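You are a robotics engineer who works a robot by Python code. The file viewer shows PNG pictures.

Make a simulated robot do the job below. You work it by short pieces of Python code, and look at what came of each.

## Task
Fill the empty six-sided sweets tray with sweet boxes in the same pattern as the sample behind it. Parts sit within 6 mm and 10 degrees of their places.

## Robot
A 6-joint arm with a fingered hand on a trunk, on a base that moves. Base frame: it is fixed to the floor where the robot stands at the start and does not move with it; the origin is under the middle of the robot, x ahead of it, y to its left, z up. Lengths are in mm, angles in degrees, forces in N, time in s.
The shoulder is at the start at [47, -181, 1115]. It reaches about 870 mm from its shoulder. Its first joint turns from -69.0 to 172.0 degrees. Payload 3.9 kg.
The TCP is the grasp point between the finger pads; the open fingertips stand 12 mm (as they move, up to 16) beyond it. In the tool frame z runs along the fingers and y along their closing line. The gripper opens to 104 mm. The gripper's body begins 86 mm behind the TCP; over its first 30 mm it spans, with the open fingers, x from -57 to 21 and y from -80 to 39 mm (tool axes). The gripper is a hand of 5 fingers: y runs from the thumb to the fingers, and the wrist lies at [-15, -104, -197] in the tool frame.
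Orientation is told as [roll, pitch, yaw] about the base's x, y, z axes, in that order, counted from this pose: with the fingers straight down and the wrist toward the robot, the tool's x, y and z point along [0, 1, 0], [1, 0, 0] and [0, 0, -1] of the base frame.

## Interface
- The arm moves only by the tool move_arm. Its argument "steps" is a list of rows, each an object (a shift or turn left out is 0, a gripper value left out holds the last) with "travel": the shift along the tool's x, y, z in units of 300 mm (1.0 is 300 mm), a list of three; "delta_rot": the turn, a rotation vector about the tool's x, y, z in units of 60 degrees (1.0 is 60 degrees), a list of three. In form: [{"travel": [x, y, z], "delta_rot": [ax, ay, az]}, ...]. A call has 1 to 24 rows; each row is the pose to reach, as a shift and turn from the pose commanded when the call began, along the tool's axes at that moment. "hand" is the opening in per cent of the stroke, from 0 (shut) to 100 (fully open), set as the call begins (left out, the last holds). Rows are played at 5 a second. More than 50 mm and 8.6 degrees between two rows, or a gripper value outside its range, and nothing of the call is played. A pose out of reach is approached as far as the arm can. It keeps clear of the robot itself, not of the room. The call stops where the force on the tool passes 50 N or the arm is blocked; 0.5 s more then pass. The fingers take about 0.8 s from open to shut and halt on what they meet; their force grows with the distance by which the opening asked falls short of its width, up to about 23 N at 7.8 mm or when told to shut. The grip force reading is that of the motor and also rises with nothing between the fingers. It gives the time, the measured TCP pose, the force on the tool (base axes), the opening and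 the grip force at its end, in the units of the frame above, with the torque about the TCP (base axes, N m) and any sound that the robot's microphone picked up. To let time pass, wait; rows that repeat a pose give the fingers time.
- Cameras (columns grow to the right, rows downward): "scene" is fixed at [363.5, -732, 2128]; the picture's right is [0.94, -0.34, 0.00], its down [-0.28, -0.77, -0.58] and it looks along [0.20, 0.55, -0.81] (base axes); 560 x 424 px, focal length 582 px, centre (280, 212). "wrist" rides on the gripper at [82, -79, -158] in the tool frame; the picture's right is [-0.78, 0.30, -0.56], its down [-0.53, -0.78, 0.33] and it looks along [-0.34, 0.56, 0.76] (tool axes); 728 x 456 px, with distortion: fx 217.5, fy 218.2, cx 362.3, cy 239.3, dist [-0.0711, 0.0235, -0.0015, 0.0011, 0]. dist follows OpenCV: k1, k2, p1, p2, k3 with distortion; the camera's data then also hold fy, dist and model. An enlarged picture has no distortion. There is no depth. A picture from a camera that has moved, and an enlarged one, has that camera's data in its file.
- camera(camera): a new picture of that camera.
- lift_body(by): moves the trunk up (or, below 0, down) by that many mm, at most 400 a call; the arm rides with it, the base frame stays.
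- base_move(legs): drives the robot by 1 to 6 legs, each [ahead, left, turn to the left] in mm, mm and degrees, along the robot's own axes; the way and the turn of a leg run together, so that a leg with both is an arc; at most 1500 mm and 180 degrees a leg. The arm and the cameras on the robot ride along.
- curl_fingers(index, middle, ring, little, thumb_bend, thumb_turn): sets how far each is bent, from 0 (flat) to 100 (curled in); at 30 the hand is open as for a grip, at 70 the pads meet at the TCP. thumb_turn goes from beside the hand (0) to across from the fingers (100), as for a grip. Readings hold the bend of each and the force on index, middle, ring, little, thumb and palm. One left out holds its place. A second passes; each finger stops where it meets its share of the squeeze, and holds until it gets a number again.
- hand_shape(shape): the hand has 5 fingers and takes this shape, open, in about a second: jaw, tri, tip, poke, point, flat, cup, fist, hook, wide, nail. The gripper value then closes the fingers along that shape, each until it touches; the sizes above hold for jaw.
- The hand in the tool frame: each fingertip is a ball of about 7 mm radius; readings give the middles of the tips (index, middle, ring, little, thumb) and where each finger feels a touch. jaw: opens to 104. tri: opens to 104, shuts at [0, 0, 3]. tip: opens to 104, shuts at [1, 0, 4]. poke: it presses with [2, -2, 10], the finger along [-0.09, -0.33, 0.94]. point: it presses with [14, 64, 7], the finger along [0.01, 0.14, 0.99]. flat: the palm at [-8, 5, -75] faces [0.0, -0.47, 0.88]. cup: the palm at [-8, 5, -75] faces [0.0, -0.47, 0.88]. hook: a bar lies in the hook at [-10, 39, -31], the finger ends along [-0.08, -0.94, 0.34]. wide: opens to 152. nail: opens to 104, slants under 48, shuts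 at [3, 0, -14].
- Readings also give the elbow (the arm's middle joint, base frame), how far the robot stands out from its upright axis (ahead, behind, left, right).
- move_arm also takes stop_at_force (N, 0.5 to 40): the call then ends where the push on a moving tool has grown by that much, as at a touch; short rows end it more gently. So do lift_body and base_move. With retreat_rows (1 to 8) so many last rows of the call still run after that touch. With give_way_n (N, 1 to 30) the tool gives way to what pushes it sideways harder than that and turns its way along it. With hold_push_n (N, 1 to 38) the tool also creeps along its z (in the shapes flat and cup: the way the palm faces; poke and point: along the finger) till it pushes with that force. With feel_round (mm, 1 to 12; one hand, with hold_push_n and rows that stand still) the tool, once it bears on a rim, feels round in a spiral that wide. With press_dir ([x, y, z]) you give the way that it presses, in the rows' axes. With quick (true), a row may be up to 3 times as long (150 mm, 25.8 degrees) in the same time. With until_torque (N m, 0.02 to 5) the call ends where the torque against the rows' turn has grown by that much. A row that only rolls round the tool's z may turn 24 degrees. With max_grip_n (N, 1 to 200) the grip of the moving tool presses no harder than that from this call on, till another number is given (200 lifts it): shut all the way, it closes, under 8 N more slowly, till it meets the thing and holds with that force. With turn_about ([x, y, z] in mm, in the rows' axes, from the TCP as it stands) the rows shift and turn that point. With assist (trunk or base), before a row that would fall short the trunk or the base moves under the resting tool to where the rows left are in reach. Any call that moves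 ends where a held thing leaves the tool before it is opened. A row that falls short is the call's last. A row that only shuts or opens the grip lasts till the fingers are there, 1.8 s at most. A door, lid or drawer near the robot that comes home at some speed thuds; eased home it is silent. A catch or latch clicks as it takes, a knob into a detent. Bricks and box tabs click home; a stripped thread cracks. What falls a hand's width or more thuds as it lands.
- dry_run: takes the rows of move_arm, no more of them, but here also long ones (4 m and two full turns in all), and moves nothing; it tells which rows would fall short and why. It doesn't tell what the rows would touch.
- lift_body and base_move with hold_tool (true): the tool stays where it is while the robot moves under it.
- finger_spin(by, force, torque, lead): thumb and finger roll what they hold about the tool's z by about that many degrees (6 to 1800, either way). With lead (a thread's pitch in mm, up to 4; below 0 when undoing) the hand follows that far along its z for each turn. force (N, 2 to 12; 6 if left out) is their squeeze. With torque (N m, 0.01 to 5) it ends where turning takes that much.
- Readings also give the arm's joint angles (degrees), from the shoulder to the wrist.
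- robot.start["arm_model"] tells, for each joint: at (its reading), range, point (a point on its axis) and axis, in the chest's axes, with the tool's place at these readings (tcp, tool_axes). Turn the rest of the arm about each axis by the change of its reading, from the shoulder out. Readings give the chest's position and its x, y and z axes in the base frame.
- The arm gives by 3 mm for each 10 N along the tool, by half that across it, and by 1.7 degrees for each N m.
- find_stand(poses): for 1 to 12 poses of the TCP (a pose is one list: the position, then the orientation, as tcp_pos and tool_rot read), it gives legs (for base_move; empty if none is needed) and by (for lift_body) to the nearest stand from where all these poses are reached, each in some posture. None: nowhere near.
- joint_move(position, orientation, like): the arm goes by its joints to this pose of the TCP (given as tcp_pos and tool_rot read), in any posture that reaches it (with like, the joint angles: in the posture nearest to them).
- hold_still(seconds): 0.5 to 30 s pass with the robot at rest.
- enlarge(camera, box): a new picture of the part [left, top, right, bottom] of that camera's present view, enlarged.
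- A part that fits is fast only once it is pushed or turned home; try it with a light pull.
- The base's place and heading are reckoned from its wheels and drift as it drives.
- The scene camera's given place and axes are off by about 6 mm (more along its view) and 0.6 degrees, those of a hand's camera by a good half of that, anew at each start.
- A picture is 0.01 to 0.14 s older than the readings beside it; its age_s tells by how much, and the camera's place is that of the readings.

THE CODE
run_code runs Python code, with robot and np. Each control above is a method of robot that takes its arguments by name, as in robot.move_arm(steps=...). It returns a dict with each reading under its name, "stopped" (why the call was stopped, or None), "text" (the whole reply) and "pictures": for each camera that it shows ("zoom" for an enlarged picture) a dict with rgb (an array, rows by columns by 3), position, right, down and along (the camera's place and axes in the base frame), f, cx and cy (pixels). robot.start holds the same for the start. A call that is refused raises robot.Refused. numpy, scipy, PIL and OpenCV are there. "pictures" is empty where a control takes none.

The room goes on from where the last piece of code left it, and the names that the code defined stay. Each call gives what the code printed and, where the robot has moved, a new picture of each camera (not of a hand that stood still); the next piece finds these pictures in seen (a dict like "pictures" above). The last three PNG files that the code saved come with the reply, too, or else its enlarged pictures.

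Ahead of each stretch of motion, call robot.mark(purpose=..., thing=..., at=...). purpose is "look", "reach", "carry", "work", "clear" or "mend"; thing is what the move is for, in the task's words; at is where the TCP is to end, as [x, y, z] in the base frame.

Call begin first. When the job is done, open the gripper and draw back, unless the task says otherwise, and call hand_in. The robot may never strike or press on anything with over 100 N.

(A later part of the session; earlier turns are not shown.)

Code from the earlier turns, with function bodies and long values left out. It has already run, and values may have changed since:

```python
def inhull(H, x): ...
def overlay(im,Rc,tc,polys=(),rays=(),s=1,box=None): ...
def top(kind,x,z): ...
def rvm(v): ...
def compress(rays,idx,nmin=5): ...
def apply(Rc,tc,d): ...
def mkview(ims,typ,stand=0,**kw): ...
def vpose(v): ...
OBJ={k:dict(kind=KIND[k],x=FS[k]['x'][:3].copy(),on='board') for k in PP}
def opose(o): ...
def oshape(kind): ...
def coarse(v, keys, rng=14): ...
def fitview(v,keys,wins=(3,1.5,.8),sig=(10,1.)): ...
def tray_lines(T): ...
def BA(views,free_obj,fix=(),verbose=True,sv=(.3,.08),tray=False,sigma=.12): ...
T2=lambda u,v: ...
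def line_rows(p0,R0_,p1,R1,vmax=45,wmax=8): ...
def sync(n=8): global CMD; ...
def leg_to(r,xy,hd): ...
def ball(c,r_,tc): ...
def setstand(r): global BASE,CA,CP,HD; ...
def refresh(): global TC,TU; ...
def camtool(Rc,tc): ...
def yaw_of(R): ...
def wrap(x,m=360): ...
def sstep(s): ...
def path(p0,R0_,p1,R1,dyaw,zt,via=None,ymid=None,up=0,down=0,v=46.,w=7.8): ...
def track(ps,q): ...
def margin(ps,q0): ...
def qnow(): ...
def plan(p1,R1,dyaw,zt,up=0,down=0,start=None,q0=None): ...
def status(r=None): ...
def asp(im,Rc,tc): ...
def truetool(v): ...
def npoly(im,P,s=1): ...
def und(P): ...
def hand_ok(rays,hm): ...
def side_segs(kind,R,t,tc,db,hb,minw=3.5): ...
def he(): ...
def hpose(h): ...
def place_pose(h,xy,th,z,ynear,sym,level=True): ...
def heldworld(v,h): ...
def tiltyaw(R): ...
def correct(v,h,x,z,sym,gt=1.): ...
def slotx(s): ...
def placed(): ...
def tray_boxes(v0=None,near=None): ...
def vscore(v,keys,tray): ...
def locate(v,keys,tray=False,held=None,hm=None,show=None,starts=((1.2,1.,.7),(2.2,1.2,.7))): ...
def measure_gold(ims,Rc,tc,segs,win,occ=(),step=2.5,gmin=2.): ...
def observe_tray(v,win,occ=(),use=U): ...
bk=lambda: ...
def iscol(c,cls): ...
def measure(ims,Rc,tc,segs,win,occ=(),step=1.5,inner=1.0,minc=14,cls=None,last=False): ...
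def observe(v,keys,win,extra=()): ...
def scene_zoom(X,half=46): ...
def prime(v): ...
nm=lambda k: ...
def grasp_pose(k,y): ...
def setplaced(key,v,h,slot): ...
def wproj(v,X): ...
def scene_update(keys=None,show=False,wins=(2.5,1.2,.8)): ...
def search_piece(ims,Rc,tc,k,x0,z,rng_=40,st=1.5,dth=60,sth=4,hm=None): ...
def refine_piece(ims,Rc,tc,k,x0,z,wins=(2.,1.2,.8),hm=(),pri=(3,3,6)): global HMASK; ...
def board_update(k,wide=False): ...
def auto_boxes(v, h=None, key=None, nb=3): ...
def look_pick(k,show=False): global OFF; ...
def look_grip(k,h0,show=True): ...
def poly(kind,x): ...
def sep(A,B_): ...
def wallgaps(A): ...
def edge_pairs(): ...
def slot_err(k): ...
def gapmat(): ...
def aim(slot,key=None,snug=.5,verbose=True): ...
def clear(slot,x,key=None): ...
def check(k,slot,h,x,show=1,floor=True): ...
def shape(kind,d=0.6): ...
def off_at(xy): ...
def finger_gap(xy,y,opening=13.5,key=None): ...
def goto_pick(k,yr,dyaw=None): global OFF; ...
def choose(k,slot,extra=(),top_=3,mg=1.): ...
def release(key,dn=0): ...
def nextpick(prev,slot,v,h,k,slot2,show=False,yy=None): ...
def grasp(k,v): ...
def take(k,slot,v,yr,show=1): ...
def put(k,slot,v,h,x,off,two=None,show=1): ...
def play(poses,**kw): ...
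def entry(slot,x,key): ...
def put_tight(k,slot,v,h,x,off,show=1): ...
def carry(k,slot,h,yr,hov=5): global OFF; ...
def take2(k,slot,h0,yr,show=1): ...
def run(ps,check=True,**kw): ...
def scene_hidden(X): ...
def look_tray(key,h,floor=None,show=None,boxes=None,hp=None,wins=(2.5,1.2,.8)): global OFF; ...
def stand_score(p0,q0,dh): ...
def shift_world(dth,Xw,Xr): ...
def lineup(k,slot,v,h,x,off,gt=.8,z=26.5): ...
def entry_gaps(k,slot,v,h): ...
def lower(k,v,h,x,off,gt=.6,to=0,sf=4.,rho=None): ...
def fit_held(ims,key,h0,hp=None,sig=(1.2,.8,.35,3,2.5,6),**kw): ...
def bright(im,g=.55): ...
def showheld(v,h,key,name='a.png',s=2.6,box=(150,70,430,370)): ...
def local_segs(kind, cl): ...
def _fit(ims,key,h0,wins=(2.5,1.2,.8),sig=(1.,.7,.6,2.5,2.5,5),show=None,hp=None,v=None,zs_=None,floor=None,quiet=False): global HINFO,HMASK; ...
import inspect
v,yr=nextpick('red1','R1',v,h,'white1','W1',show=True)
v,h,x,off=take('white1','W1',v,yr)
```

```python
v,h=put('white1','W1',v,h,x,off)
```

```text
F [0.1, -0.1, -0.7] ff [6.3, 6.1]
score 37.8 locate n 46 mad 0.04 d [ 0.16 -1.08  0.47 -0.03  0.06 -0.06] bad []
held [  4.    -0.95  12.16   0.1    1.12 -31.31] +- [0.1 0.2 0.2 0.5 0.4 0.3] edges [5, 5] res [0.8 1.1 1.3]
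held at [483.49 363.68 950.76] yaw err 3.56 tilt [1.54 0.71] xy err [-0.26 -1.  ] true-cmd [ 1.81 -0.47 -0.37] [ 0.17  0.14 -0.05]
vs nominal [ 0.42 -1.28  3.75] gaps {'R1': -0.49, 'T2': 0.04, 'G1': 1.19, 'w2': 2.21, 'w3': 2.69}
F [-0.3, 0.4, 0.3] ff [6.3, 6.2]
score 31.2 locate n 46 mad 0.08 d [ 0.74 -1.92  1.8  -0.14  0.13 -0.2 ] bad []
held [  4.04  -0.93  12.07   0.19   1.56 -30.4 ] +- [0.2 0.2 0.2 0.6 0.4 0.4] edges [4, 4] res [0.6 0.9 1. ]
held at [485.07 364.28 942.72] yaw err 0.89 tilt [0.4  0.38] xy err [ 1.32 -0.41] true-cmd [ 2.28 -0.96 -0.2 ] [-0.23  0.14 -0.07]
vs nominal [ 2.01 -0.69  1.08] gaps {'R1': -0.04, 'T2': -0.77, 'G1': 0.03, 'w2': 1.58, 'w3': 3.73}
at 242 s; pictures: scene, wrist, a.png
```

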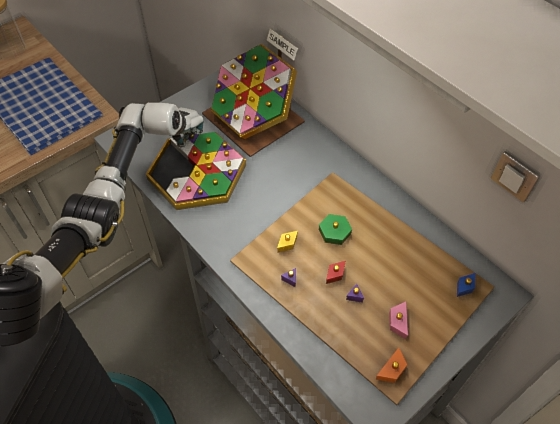

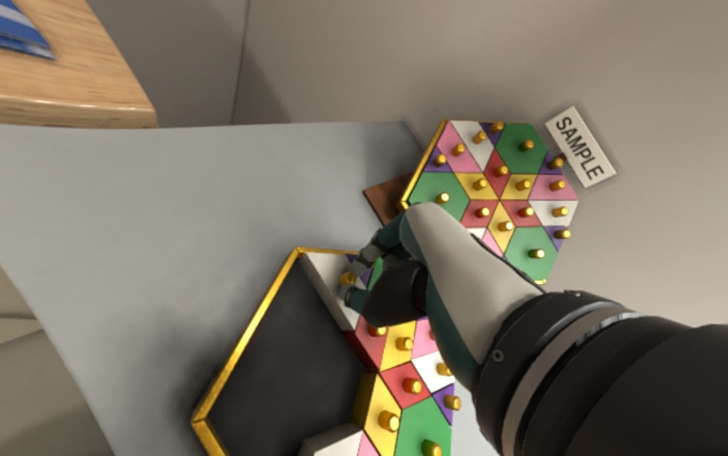

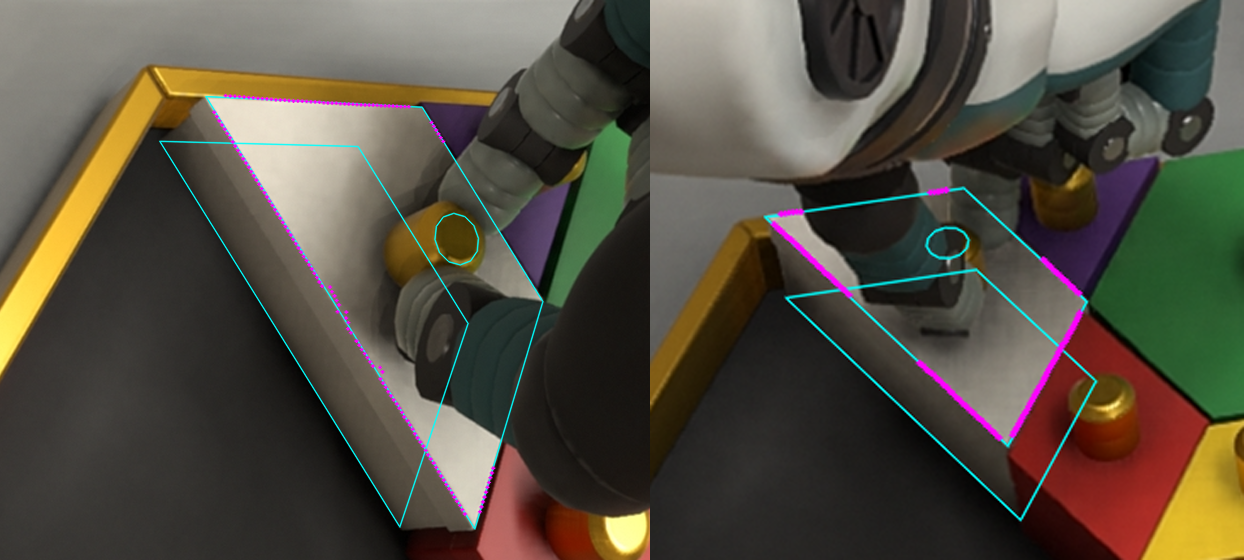

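```python
v,yr=nextpick('white1','W1',v,h,'pink2','P1',show=True)
```

```text
board pink2 [ 0.09 -0.07 -0.  ] edges 4 res 0.08
pink2 P1 [(1.41, -50.0, -4.0, 9.0, 152.0, 2.0), (1.56, -55.0, -9.0, 9.0, 157.0, 2.0), (1.7, -60.0, -14.0, 9.0, 162.0, 2.0)]
release to 13.5
plan rows 19 margin 7.5 dq 9.8 via (0, 0) q [ 20.  61.  48.  45. -51.  18.]
red1    R1 err (1.8 -1.5 2.0) moved (0.6 -0.5 0.5) edges 4 res 0.39
white1  W1 err (2.1 -0.4 0.7) moved (0.1 0.3 -0.4) edges 4 res 0.09
pur3    T2 err (1.0 1.1 0.5) moved (1.1 0.5 0.4) edges 3 res 0.09
green2  G1 err (1.0 -0.1 1.0) moved (0.2 -0.2 0.2) edges 6 res 0.14
score 18.8 locate n 24 mad 0.07 d [-0.35 -0.8   0.92 -0.09  0.07 -0.13] bad [("('pur4', np.int64(2))", 0.5)]
target pink2 [ 0.   -0.14  0.11] edges 3 res 0.08
OFF [ 2.68 -2.7  -0.67] [0.   0.25 0.07]
at 248 s; pictures: scene, wrist, a.png
```

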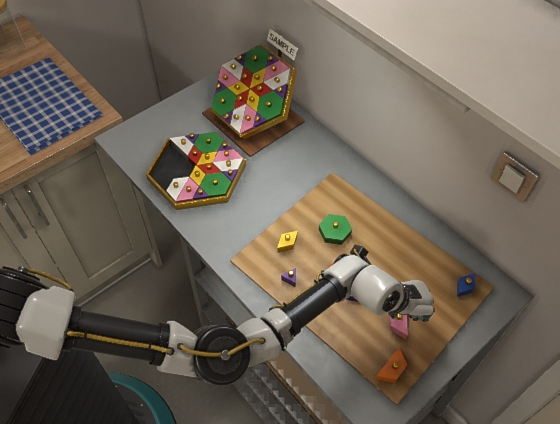

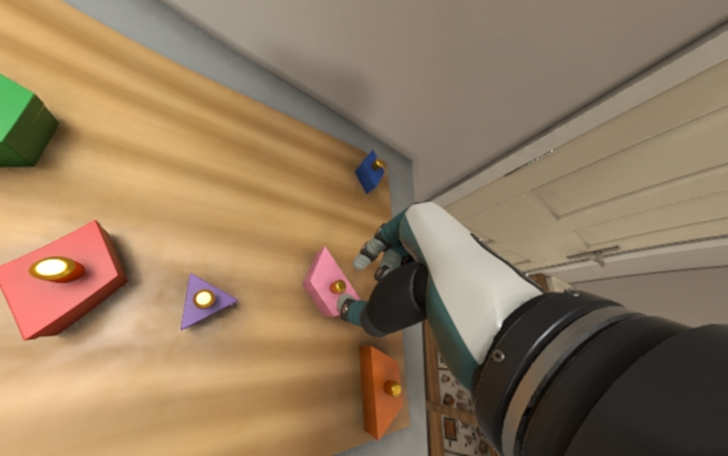

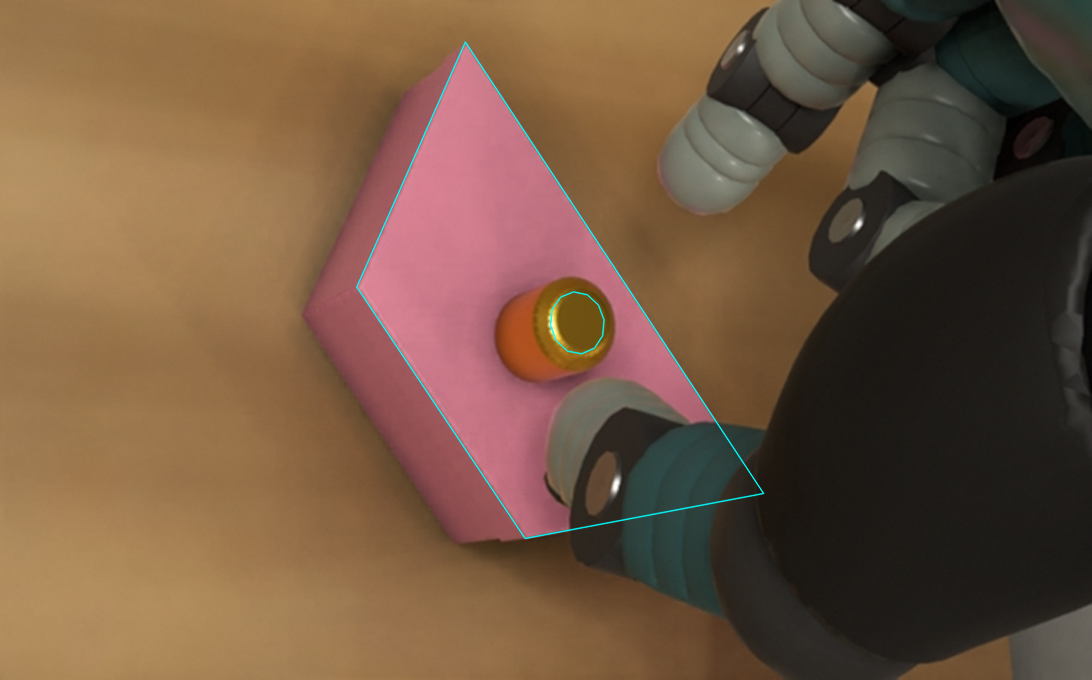

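```python
v,h,x,off=take('pink2','P1',v,yr);print(x,off);entry_gaps('pink2','P1',v,h)
```

```text
descend by [ -1.97   0.29 -19.68] knob off by [-0.72  2.12 -0.11] ff 0.0 0.0 Fz 0.6
w 16.4 ff [0.0, 0.0]
ff [11.6, 11.5]
aim P1 [1.67 0.76 0.65] gaps {'R1': 3.4, 'W1': 0.99, 'w2': 0.89, 'w3': 1.71} future min 1.13 entry [-0.52 -1.93] -> 2.21
entry [-0.6  -2.22] {'R1': 2.57, 'W1': 2.39, 'w2': 3.18, 'w3': 2.61}
yaw -50 -> -4
plan rows 20 margin 4.5 dq 12.4 via (0, 0) q [ 45. -13.  57. -16. -64.  12.]
finger gaps {} ff [3.3, 3.2]
score 35.8 locate n 44 mad 0.04 d [ 1.93 -1.28  1.23  0.    0.03 -0.02] bad []
held [  1.41  -2.5   12.81   1.65   3.13 154.24] +- [0.1 0.1 0.2 0.4 0.4 0.3] edges [7, 8] res [1.1 1.4 1.4]
held at [451.75 347.23 970.32] yaw err 2.25 tilt [0.51 1.69] xy err [ 1.36 -2.69] true-cmd [ 0.95 -2.25 -0.59] [-0.02 -0.16 -0.11]
[450.99 352.14 202.57] [-0.6  -2.22]
bottom z 3.6 tilt [0.51 1.69] yaw err 2.9 gaps at bottom {'R1': 0.37, 'W1': 1.3, 'w3': 3.28} ff [3.3, 3.2]
at 256 s; pictures: scene, wrist, a.png
```

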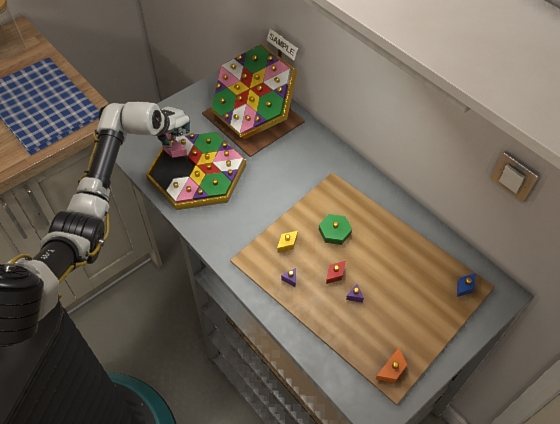

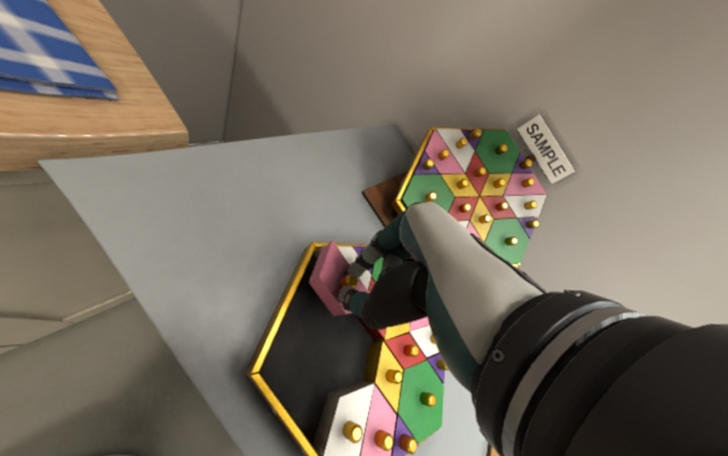

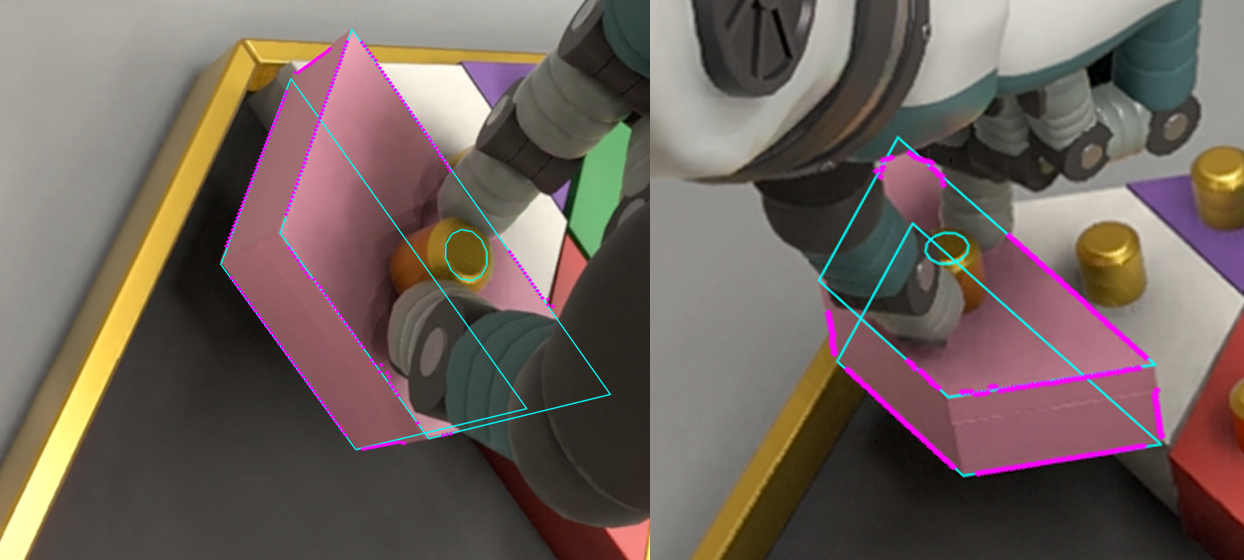

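```python
v,h=put('pink2','P1',v,h,x,off)
```

```text
F [-0.4, 0.9, -0.2] ff [3.5, 3.6]
score 27.0 locate n 32 mad 0.06 d [ 1.68 -1.15  1.72  0.02 -0.07 -0.07] bad []
held [  0.89  -2.94  12.83   0.89   3.86 155.3 ] +- [0.1 0.1 0.2 0.4 0.4 0.2] edges [5, 7] res [0.7 0.8 0.8]
held at [450.77 351.08 950.68] yaw err 1.22 tilt [-0.95  0.39] xy err [-0.21 -1.06] true-cmd [ 0.56 -0.74 -0.28] [ 0.15 -0.02  0.07]
vs nominal [ 1.46 -0.31  1.87] gaps {'R1': 2.82, 'W1': 0.81, 'w2': 2.11, 'w3': 1.45}
F [-0.3, -0.1, 1.1] ff [2.7, 3.0]
score 28.1 locate n 34 mad 0.06 d [ 2.   -1.02  0.73  0.08 -0.01 -0.12] bad []
held [  1.38  -3.24  12.83   1.95   4.23 155.23] +- [0.2 0.2 0.3 0.5 0.5 0.3] edges [3, 4] res [0.5 0.5 0.7]
held at [451.21 352.6  943.1 ] yaw err -0.12 tilt [-0.41  1.06] xy err [0.22 0.46] true-cmd [ 0.99 -0.31  0.33] [-0.2   0.04  0.03]
vs nominal [1.89 1.22 0.53] gaps {'R1': 3.5, 'W1': 0.52, 'w2': 0.39, 'w3': 1.67}
at 258 s; pictures: scene, wrist, a.png
```

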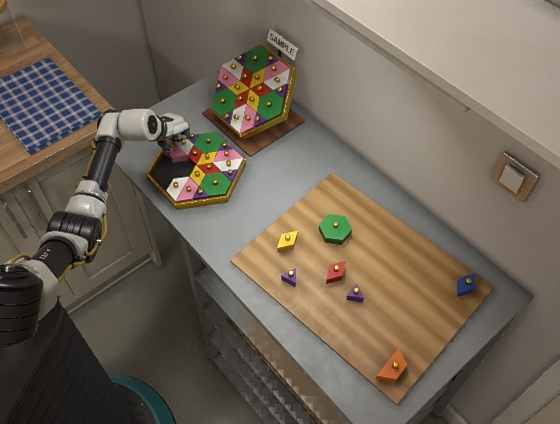

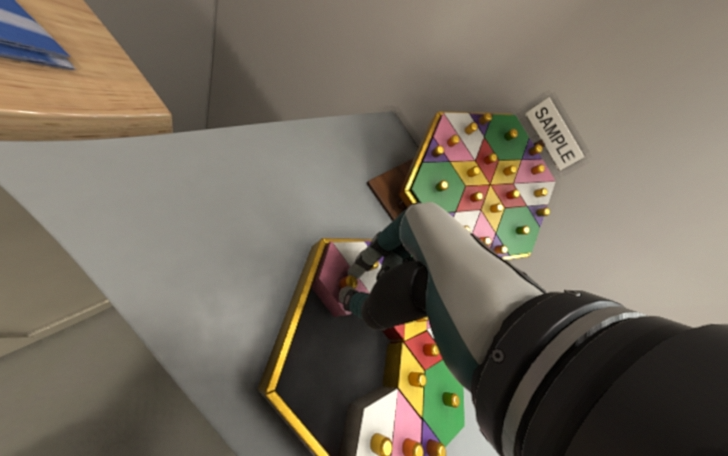

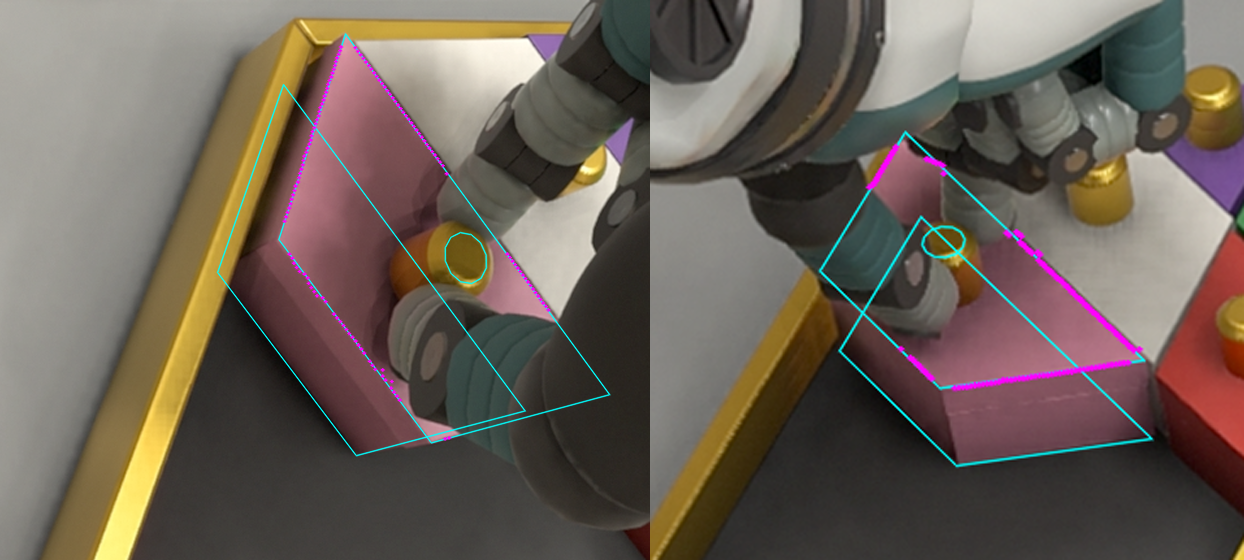

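```python
v,yr=nextpick('pink2','P1',v,h,'yel1','Y1',show=True)
```

```text
board yel1 [0.08 0.01 0.02] edges 4 res 0.07
yel1 Y1 [(1.68, 55.0, -9.0, 9.0, -84.0, 2.0), (1.78, 50.0, -14.0, 9.0, -79.0, 2.0), (1.88, 45.0, -19.0, 7.4, -74.0, 2.0)]
release to 20
plan rows 12 margin 3.9 dq 12.1 via (30, 0) q [ 39.  43.  56.  69. -93. -73.]
red1    R1 err (1.8 -1.5 2.0) moved (0.0 -0.0 0.0) edges 4 res 0.40
white1  W1 err (2.2 -0.3 0.6) moved (0.1 0.1 -0.1) edges 4 res 0.08
pur3    T2 err (1.1 1.1 0.4) moved (0.1 0.0 -0.0) edges 3 res 0.12
pink2   P1 err (2.1 1.2 0.5) moved (0.2 -0.0 0.0) edges 4 res 0.14
score 18.9 locate n 24 mad 0.05 d [-0.25 -0.22  0.47  0.07 -0.11 -0.04] bad []
target yel1 [-0.42  0.09  0.85] edges 4 res 0.58
OFF [-0.18 -0.83 -2.02] [-0.   -0.13  0.09]
at 263 s; pictures: scene, wrist, a.png
```

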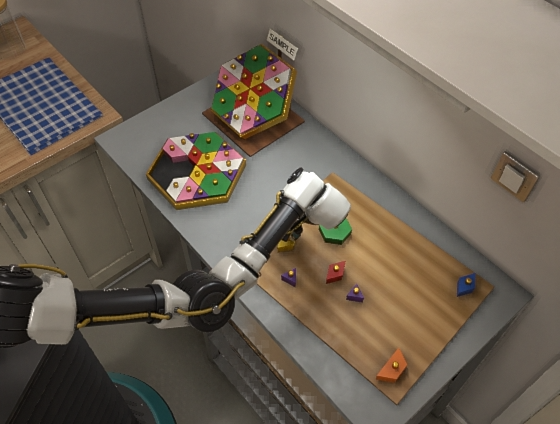

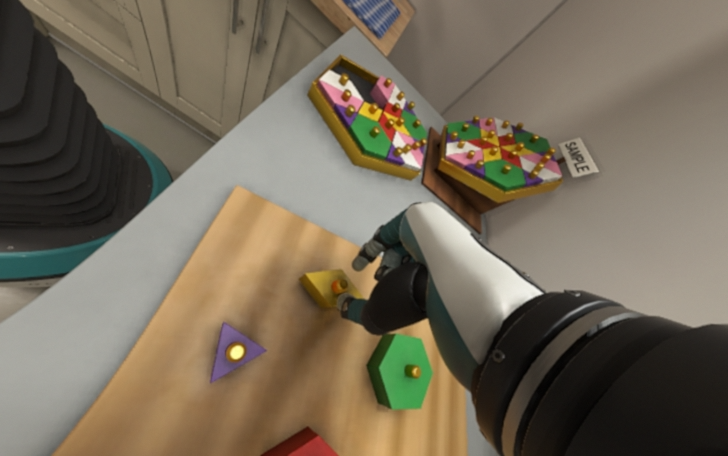

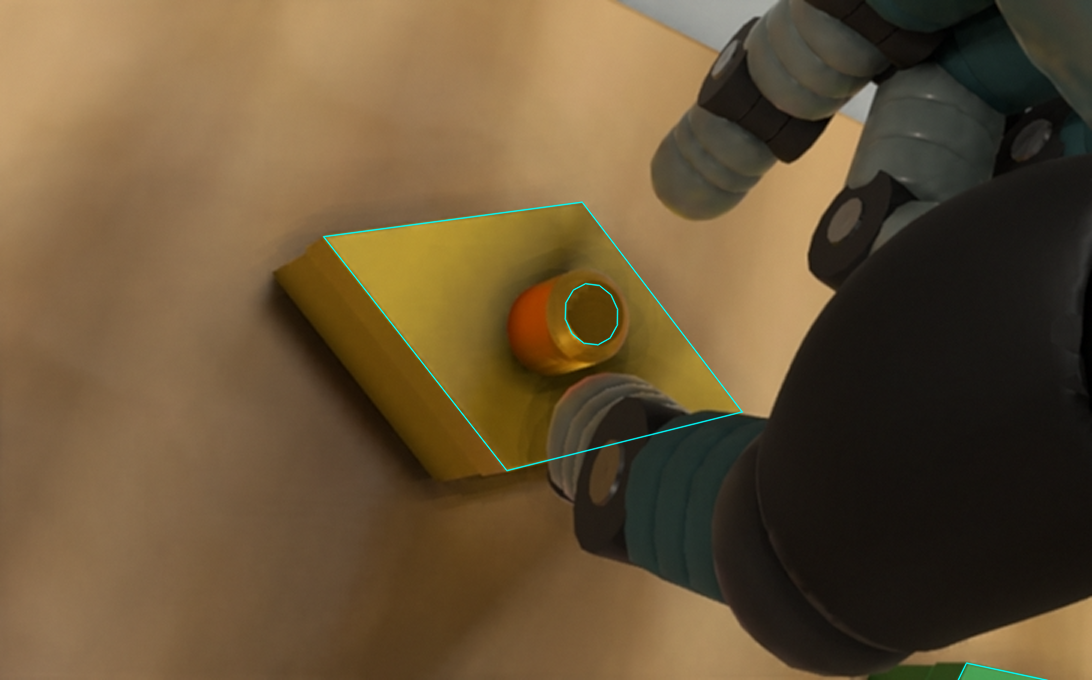

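```python
v['n']=0
v,h,x,off=take('yel1','Y1',v,yr);print(x,off);entry_gaps('yel1','Y1',v,h)
```

```text
descend by [  0.59  -0.06 -18.6 ] knob off by [ 0.06 -0.03  1.05] ff 0.1 0.0 Fz -0.1
w 9.6 ff [1.7, 1.4]
ff [2.5, 2.5]
aim Y1 [0.74 1.28 0.32] gaps {'R1': 0.75, 'W1': 2.35, 'R0': 3.68, 'Y0': 4.09, 'Y2': 3.88, 'P1': 1.34} future min 1.24 entry [-1.73 -1.  ] -> 2.55
entry [-1.99 -1.15] {'R1': 3.03, 'W1': 4.63, 'R0': 2.85, 'Y2': 3.19, 'P1': 2.75}
yaw 55 -> -8
plan rows 12 margin 5.5 dq 13.6 via (0, 0) q [ 39. -10.  69. -16. -70.  12.]
finger gaps {} ff [1.9, 1.8]
score 66.6 locate n 80 mad 0.04 d [ 1.97 -1.46  1.72 -0.04  0.04 -0.02] bad [("('pur3', np.int64(0))", 0.6)]
held [   2.18   -2.79   13.58    0.16    1.71 -268.11] +- [0.1 0.2 0.4 0.9 0.6 0.4] edges [4, 5] res [1.4 1.5 1.8]
held at [469.27 300.84 968.51] yaw err -4.73 tilt [0.62 0.14] xy err [ 1.6  -1.97] true-cmd [ 2.14 -1.88 -1.64] [ 0.37  0.24 -0.25]
[469.66 303.97 142.25] [-1.99 -1.15]
bottom z 1.8 tilt [0.62 0.14] yaw err -4.4 gaps at bottom {'R1': 1.48, 'W1': 4.14, 'R0': 4.65, 'Y0': 4.99, 'Y2': 1.04, 'P1': 1.78} ff [1.9, 1.8]
at 268 s; pictures: scene, wrist, a.png
```

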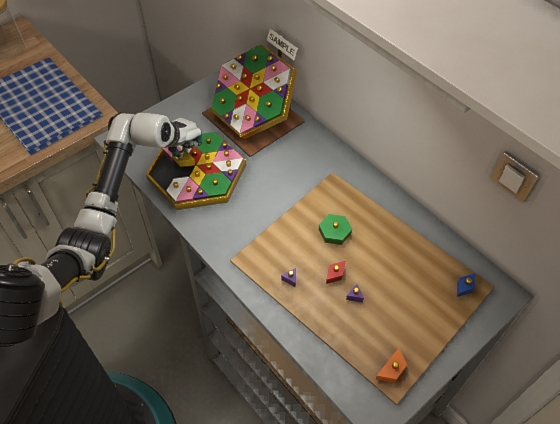

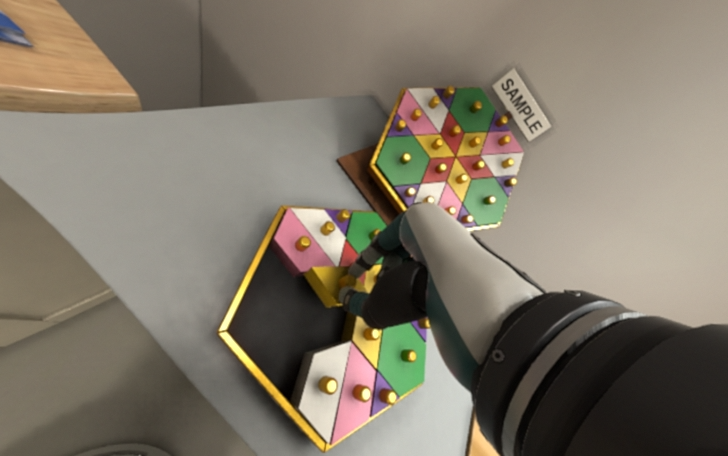

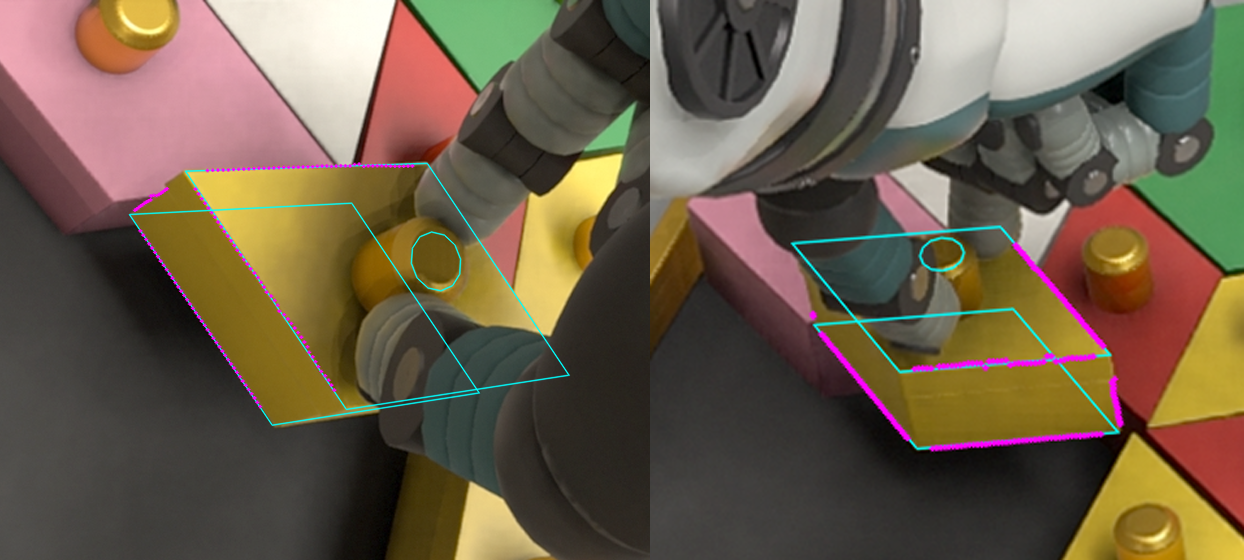

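```python
v,h=put('yel1','Y1',v,h,x,off)
```

```text
F [0.4, 1.1, 0.1] ff [3.0, 2.8]
score 67.4 locate n 80 mad 0.03 d [ 0.69 -0.6   1.07 -0.06  0.07 -0.11] bad [("('pur3', np.int64(0))", 0.5), ("('pur3', np.int64(0))", 0.6)]
held [   2.59   -2.69   13.32    0.31    3.07 -269.38] +- [0.2 0.2 0.3 0.8 0.6 0.4] edges [3, 6] res [0.8 1.3 1.3]
held at [468.05 304.21 951.95] yaw err -1.29 tilt [-0.97  0.94] xy err [-1.61  0.24] true-cmd [ 0.98 -0.81  0.08] [ 0.25  0.28 -0.26]
vs nominal [-0.87  1.53 -0.96] gaps {'R1': 2.02, 'W1': 3.53, 'R0': 2.97, 'Y2': 3.75, 'P1': 0.69}
F [-0.2, 0.5, 0.4] ff [1.8, 1.7]
score 61.1 locate n 72 mad 0.05 d [ 0.83 -0.34  1.92 -0.09 -0.02  0.01] bad [("('pur3', np.int64(0))", 0.5), ("('pur3', np.int64(0))", 0.6)]
held [   2.68   -3.05   13.01    1.07    1.91 -268.9 ] +- [0.2 0.2 0.4 1.2 1.2 0.6] edges [2, 2] res [0.6 0.7 0.8]
held at [469.65 303.57 943.61] yaw err 0.72 tilt [0.6  0.23] xy err [-0.01 -0.39] true-cmd [ 0.76 -0.87  0.74] [-0.02  0.29 -0.03]
vs nominal [0.73 0.89 1.04] gaps {'R1': 0.99, 'W1': 2.63, 'R0': 3.7, 'Y0': 3.86, 'Y2': 3.88, 'P1': 1.75}
at 271 s; pictures: scene, wrist, a.png
```

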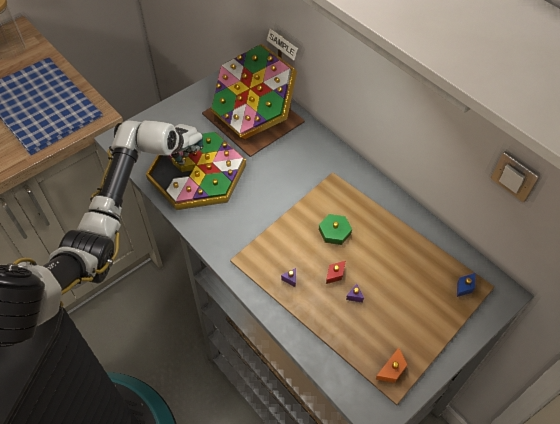

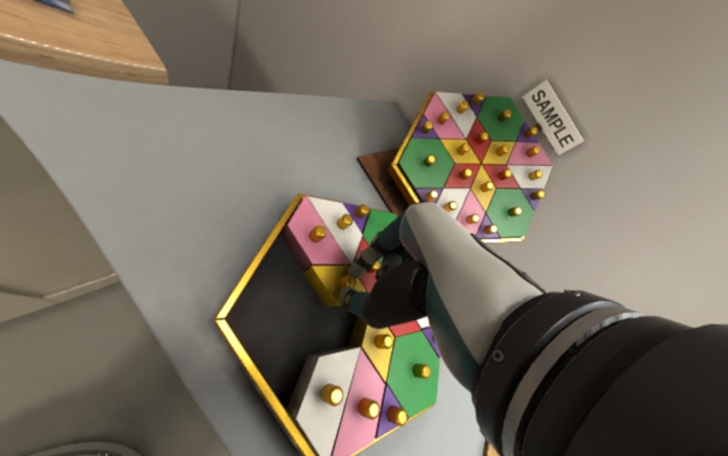

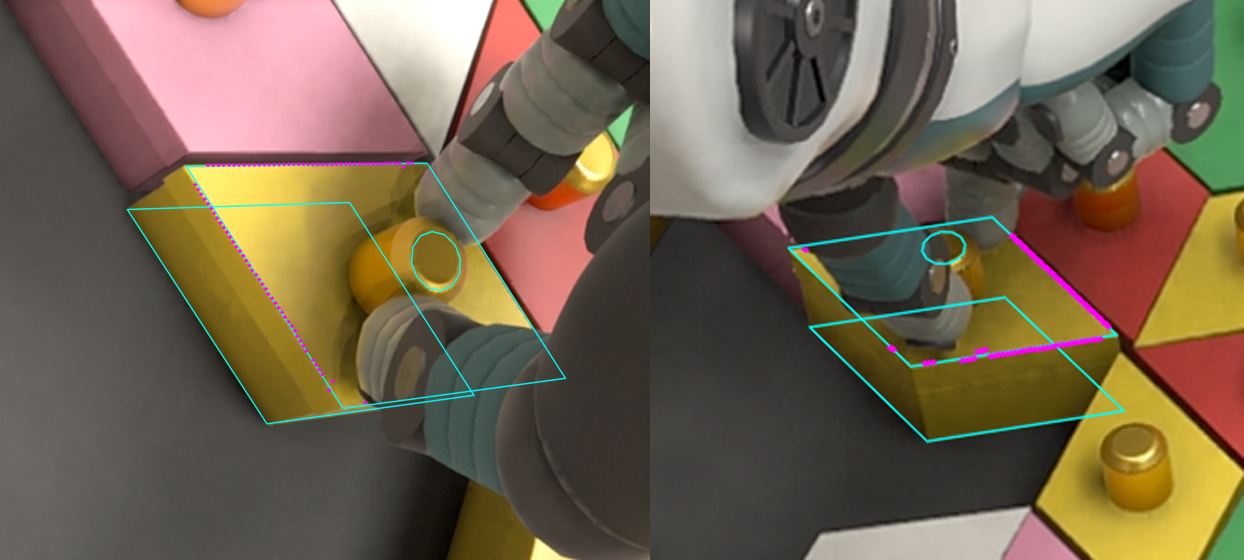

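```python
_sv=dict(OBJ['yel1']);setplaced('yel1',v,h,'Y1')
for k,s in [('pur4','T3'),('pur1','T3'),('red2','R2'),('pur4','T4'),('pur1','T4'),('green1','G2')]:choose(k,s,top_=4)
OBJ['yel1']=_sv
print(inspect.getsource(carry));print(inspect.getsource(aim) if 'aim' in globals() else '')
```

```text
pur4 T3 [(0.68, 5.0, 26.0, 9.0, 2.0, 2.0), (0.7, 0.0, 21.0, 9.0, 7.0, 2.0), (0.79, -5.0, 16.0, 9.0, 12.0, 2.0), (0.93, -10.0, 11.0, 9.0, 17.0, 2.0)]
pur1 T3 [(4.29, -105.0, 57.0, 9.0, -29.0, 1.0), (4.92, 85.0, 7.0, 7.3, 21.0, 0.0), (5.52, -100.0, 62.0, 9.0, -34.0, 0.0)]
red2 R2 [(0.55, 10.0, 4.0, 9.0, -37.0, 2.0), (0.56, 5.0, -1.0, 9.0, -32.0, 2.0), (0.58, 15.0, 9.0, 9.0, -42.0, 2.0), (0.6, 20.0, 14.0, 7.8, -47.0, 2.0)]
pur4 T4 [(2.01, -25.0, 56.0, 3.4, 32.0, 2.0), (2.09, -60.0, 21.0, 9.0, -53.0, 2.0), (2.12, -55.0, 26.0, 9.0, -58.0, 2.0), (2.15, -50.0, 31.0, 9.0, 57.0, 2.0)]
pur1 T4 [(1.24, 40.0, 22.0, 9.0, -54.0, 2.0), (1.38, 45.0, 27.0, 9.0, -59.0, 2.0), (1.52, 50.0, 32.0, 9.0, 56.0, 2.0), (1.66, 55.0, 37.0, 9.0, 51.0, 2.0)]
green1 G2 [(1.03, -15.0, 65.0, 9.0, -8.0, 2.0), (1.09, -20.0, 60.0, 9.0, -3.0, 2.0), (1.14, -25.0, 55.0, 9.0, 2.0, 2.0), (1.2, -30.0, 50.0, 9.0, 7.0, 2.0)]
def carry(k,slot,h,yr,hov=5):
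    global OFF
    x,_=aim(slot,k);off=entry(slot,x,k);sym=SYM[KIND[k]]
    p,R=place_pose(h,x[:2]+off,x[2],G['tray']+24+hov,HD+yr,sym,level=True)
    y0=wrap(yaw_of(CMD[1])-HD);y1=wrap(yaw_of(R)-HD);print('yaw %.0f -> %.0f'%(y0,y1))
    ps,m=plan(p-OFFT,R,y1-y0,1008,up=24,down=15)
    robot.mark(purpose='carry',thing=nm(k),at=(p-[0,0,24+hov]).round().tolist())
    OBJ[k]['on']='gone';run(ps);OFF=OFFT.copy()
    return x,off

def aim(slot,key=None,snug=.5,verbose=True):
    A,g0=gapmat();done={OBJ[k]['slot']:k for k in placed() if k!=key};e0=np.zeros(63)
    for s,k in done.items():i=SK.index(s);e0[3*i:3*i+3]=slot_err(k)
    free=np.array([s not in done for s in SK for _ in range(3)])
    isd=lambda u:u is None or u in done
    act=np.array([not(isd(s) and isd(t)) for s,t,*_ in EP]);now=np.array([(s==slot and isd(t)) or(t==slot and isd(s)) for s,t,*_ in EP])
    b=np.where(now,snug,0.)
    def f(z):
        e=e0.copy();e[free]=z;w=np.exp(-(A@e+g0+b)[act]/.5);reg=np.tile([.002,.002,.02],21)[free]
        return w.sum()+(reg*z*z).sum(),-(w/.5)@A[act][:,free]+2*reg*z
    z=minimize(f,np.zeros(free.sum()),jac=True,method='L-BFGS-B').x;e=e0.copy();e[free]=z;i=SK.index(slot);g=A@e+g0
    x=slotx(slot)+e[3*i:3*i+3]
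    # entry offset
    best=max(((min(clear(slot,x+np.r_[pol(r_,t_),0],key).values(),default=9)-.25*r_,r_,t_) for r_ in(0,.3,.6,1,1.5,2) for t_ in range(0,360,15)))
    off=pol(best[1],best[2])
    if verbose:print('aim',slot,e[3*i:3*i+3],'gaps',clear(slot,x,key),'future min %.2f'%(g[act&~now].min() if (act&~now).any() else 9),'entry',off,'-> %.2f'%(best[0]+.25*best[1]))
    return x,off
at 271 s; pictures: none, as the robot has not moved
```

```python
v,yr=nextpick('yel1','Y1',v,h,'pur4','T3',show=True)
```

```text
board pur4 [ 0.08  0.03 -0.23] edges 3 res 0.09
pur4 T3 [(0.68, 5.0, 26.0, 9.0, 2.0, 2.0), (0.7, 0.0, 21.0, 9.0, 7.0, 2.0), (0.79, -5.0, 16.0, 9.0, 12.0, 2.0)]
release to 20
plan rows 16 margin 7.3 dq 11.1 via (0, 0) q [ 17.  64.  56.  83. -61. -42.]
red1    R1 err (2.0 -1.1 1.3) moved (0.1 0.4 -0.7) edges 4 res 0.24
yel1    Y1 err (1.1 1.1 0.6) moved (0.4 0.2 -0.4) edges 4 res 0.07
white1  W1 err (2.2 -0.3 0.6) moved (0.0 -0.0 -0.0) edges 4 res 0.07
red3    R0 err (1.2 -1.4 -0.2) moved (0.0 -0.0 0.0) edges 4 res 0.17
yel2    Y0 err (1.1 -0.9 2.1) moved (0.2 -0.1 0.2) edges 4 res 0.12
yel3    Y2 err (0.2 -0.7 0.2) moved (0.0 -0.0 -0.0) edges 4 res 0.06
pink2   P1 err (2.1 1.2 0.5) moved (0.0 0.0 0.0) edges 4 res 0.13
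score 22.3 locate n 32 mad 0.07 d [-1.54  0.43  0.92  0.07  0.07  0.02] bad []
target pur4 [ 0.1  -0.12  0.08] edges 3 res 0.13
OFF [ 1.42 -1.22 -0.79] [ 0.04 -0.21 -0.24]
at 278 s; pictures: scene, wrist, a.png
```

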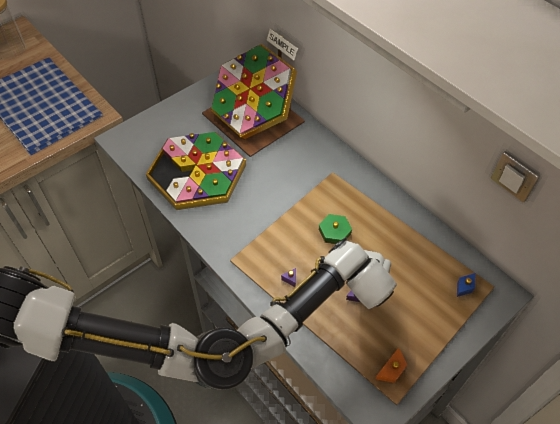

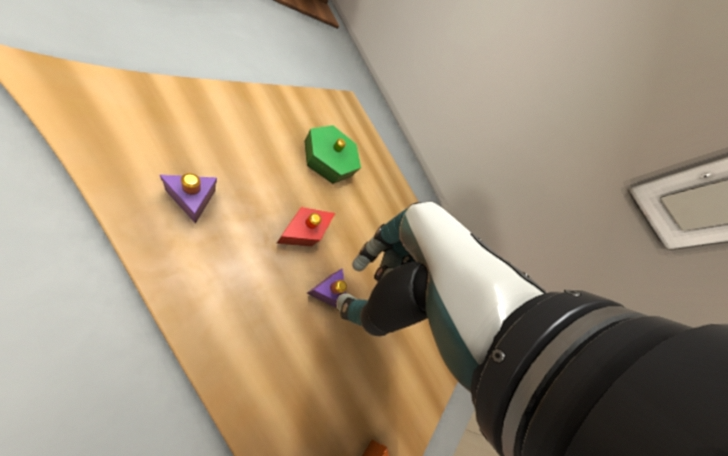

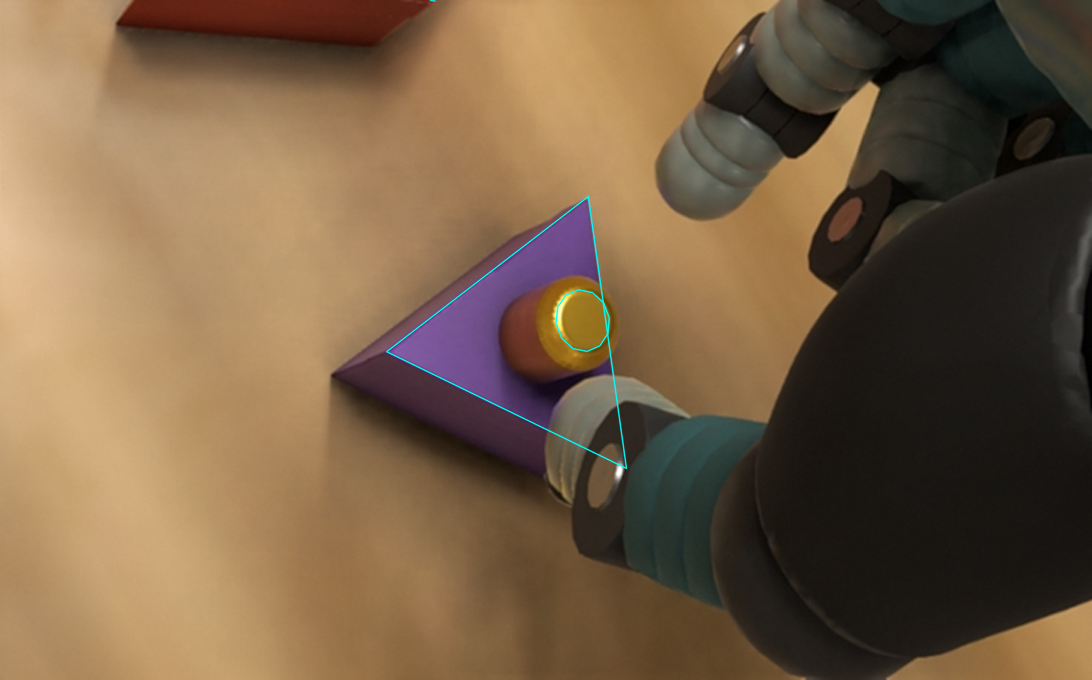

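```python
v,h,x,off=take('pur4','T3',v,yr);print(x,off);entry_gaps('pur4','T3',v,h)
```

```text
descend by [ -0.49  -1.16 -19.67] knob off by [-1.11  0.5   0.47] ff 0.0 0.0 Fz 0.3
w 12.2 ff [0.4, 0.4]
ff [9.9, 10.1]
aim T3 [1.51 1.53 0.12] gaps {'Y1': 1.95, 'P1': 1.41, 'w3': 1.46} future min 1.21 entry [-0.08 -0.29] -> 1.58
entry [-1.15 -1.99] {'Y1': 2.03, 'P1': 3.24, 'w3': 1.79}
yaw 5 -> 26
plan rows 18 margin 7.6 dq 10.7 via (0, 0) q [ 43.  -9.  66.   7. -73. -21.]
finger gaps {} ff [5.5, 5.6]
score 50.5 locate n 56 mad 0.05 d [ 0.99 -0.06  1.03  0.   -0.1   0.01] bad []
held [  0.91  -0.6   12.71  -0.73   0.77 121.01] +- [0.2 0.2 0.3 1.1 0.5 0.7] edges [3, 6] res [1.  1.3 1.6]
held at [422.62 341.24 971.96] yaw err -1.05 tilt [ 1.49 -0.7 ] xy err [1.06 1.63] true-cmd [-0.63  0.04  0.86] [ 0.31 -0.06 -0.01]
[422.71 341.6  322.04] [-1.15 -1.99]
bottom z 5.2 tilt [ 1.49 -0.7 ] yaw err -0.9 gaps at bottom {'Y1': 1.87, 'P1': 0.76, 'w3': 1.18} ff [5.5, 5.6]
at 285 s; pictures: scene, wrist, a.png
```

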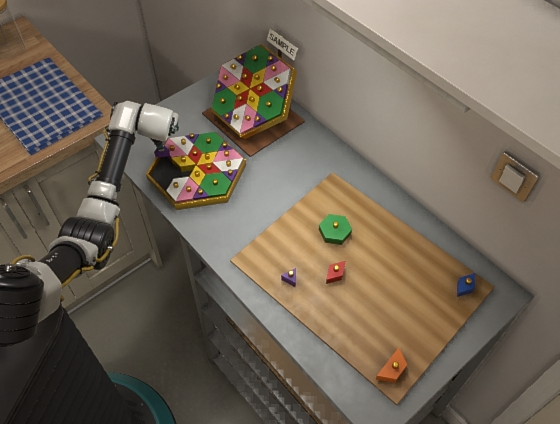

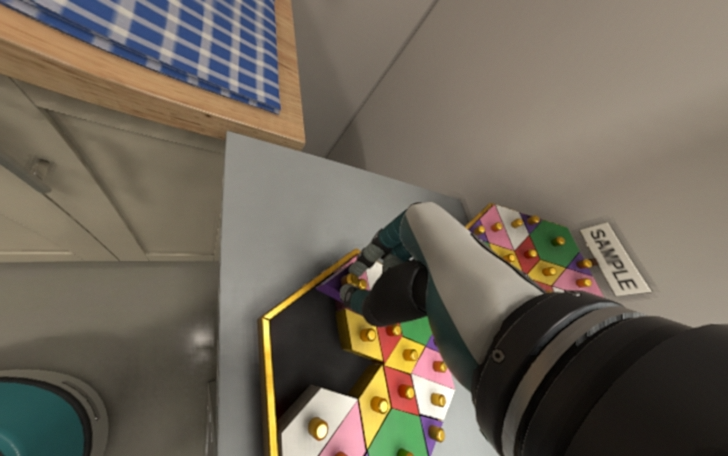

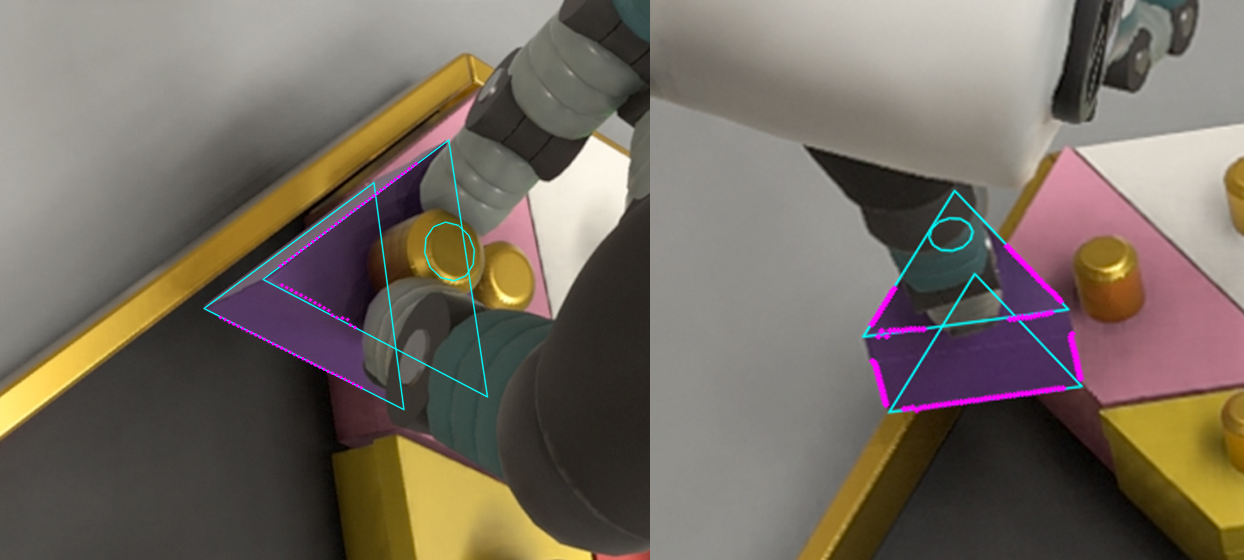

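```python
v,h=put('pur4','T3',v,h,x,off*.7)
```

```text
F [0.6, -0.2, 3.1] ff [7.0, 7.3]
score 45.5 locate n 50 mad 0.04 d [ 1.36  0.32  0.81  0.03  0.06 -0.  ] bad []
held [  0.84  -0.09  12.7    1.07   2.06 120.87] +- [0.2 0.3 0.3 1.7 1.8 1.1] edges [2, 3] res [0.8 0.8 1.1]
held at [423.91 341.66 942.1 ] yaw err -0.21 tilt [-0.4   1.66] xy err [1.2  0.06] true-cmd [ 0.56 -0.72 -0.03] [ 0.22 -0.22 -0.1 ]
vs nominal [ 2.71  1.59 -0.09] gaps {'Y1': 2.09, 'P1': 0.2, 'w3': 2.39}
at 288 s; pictures: scene, wrist, a.png
```

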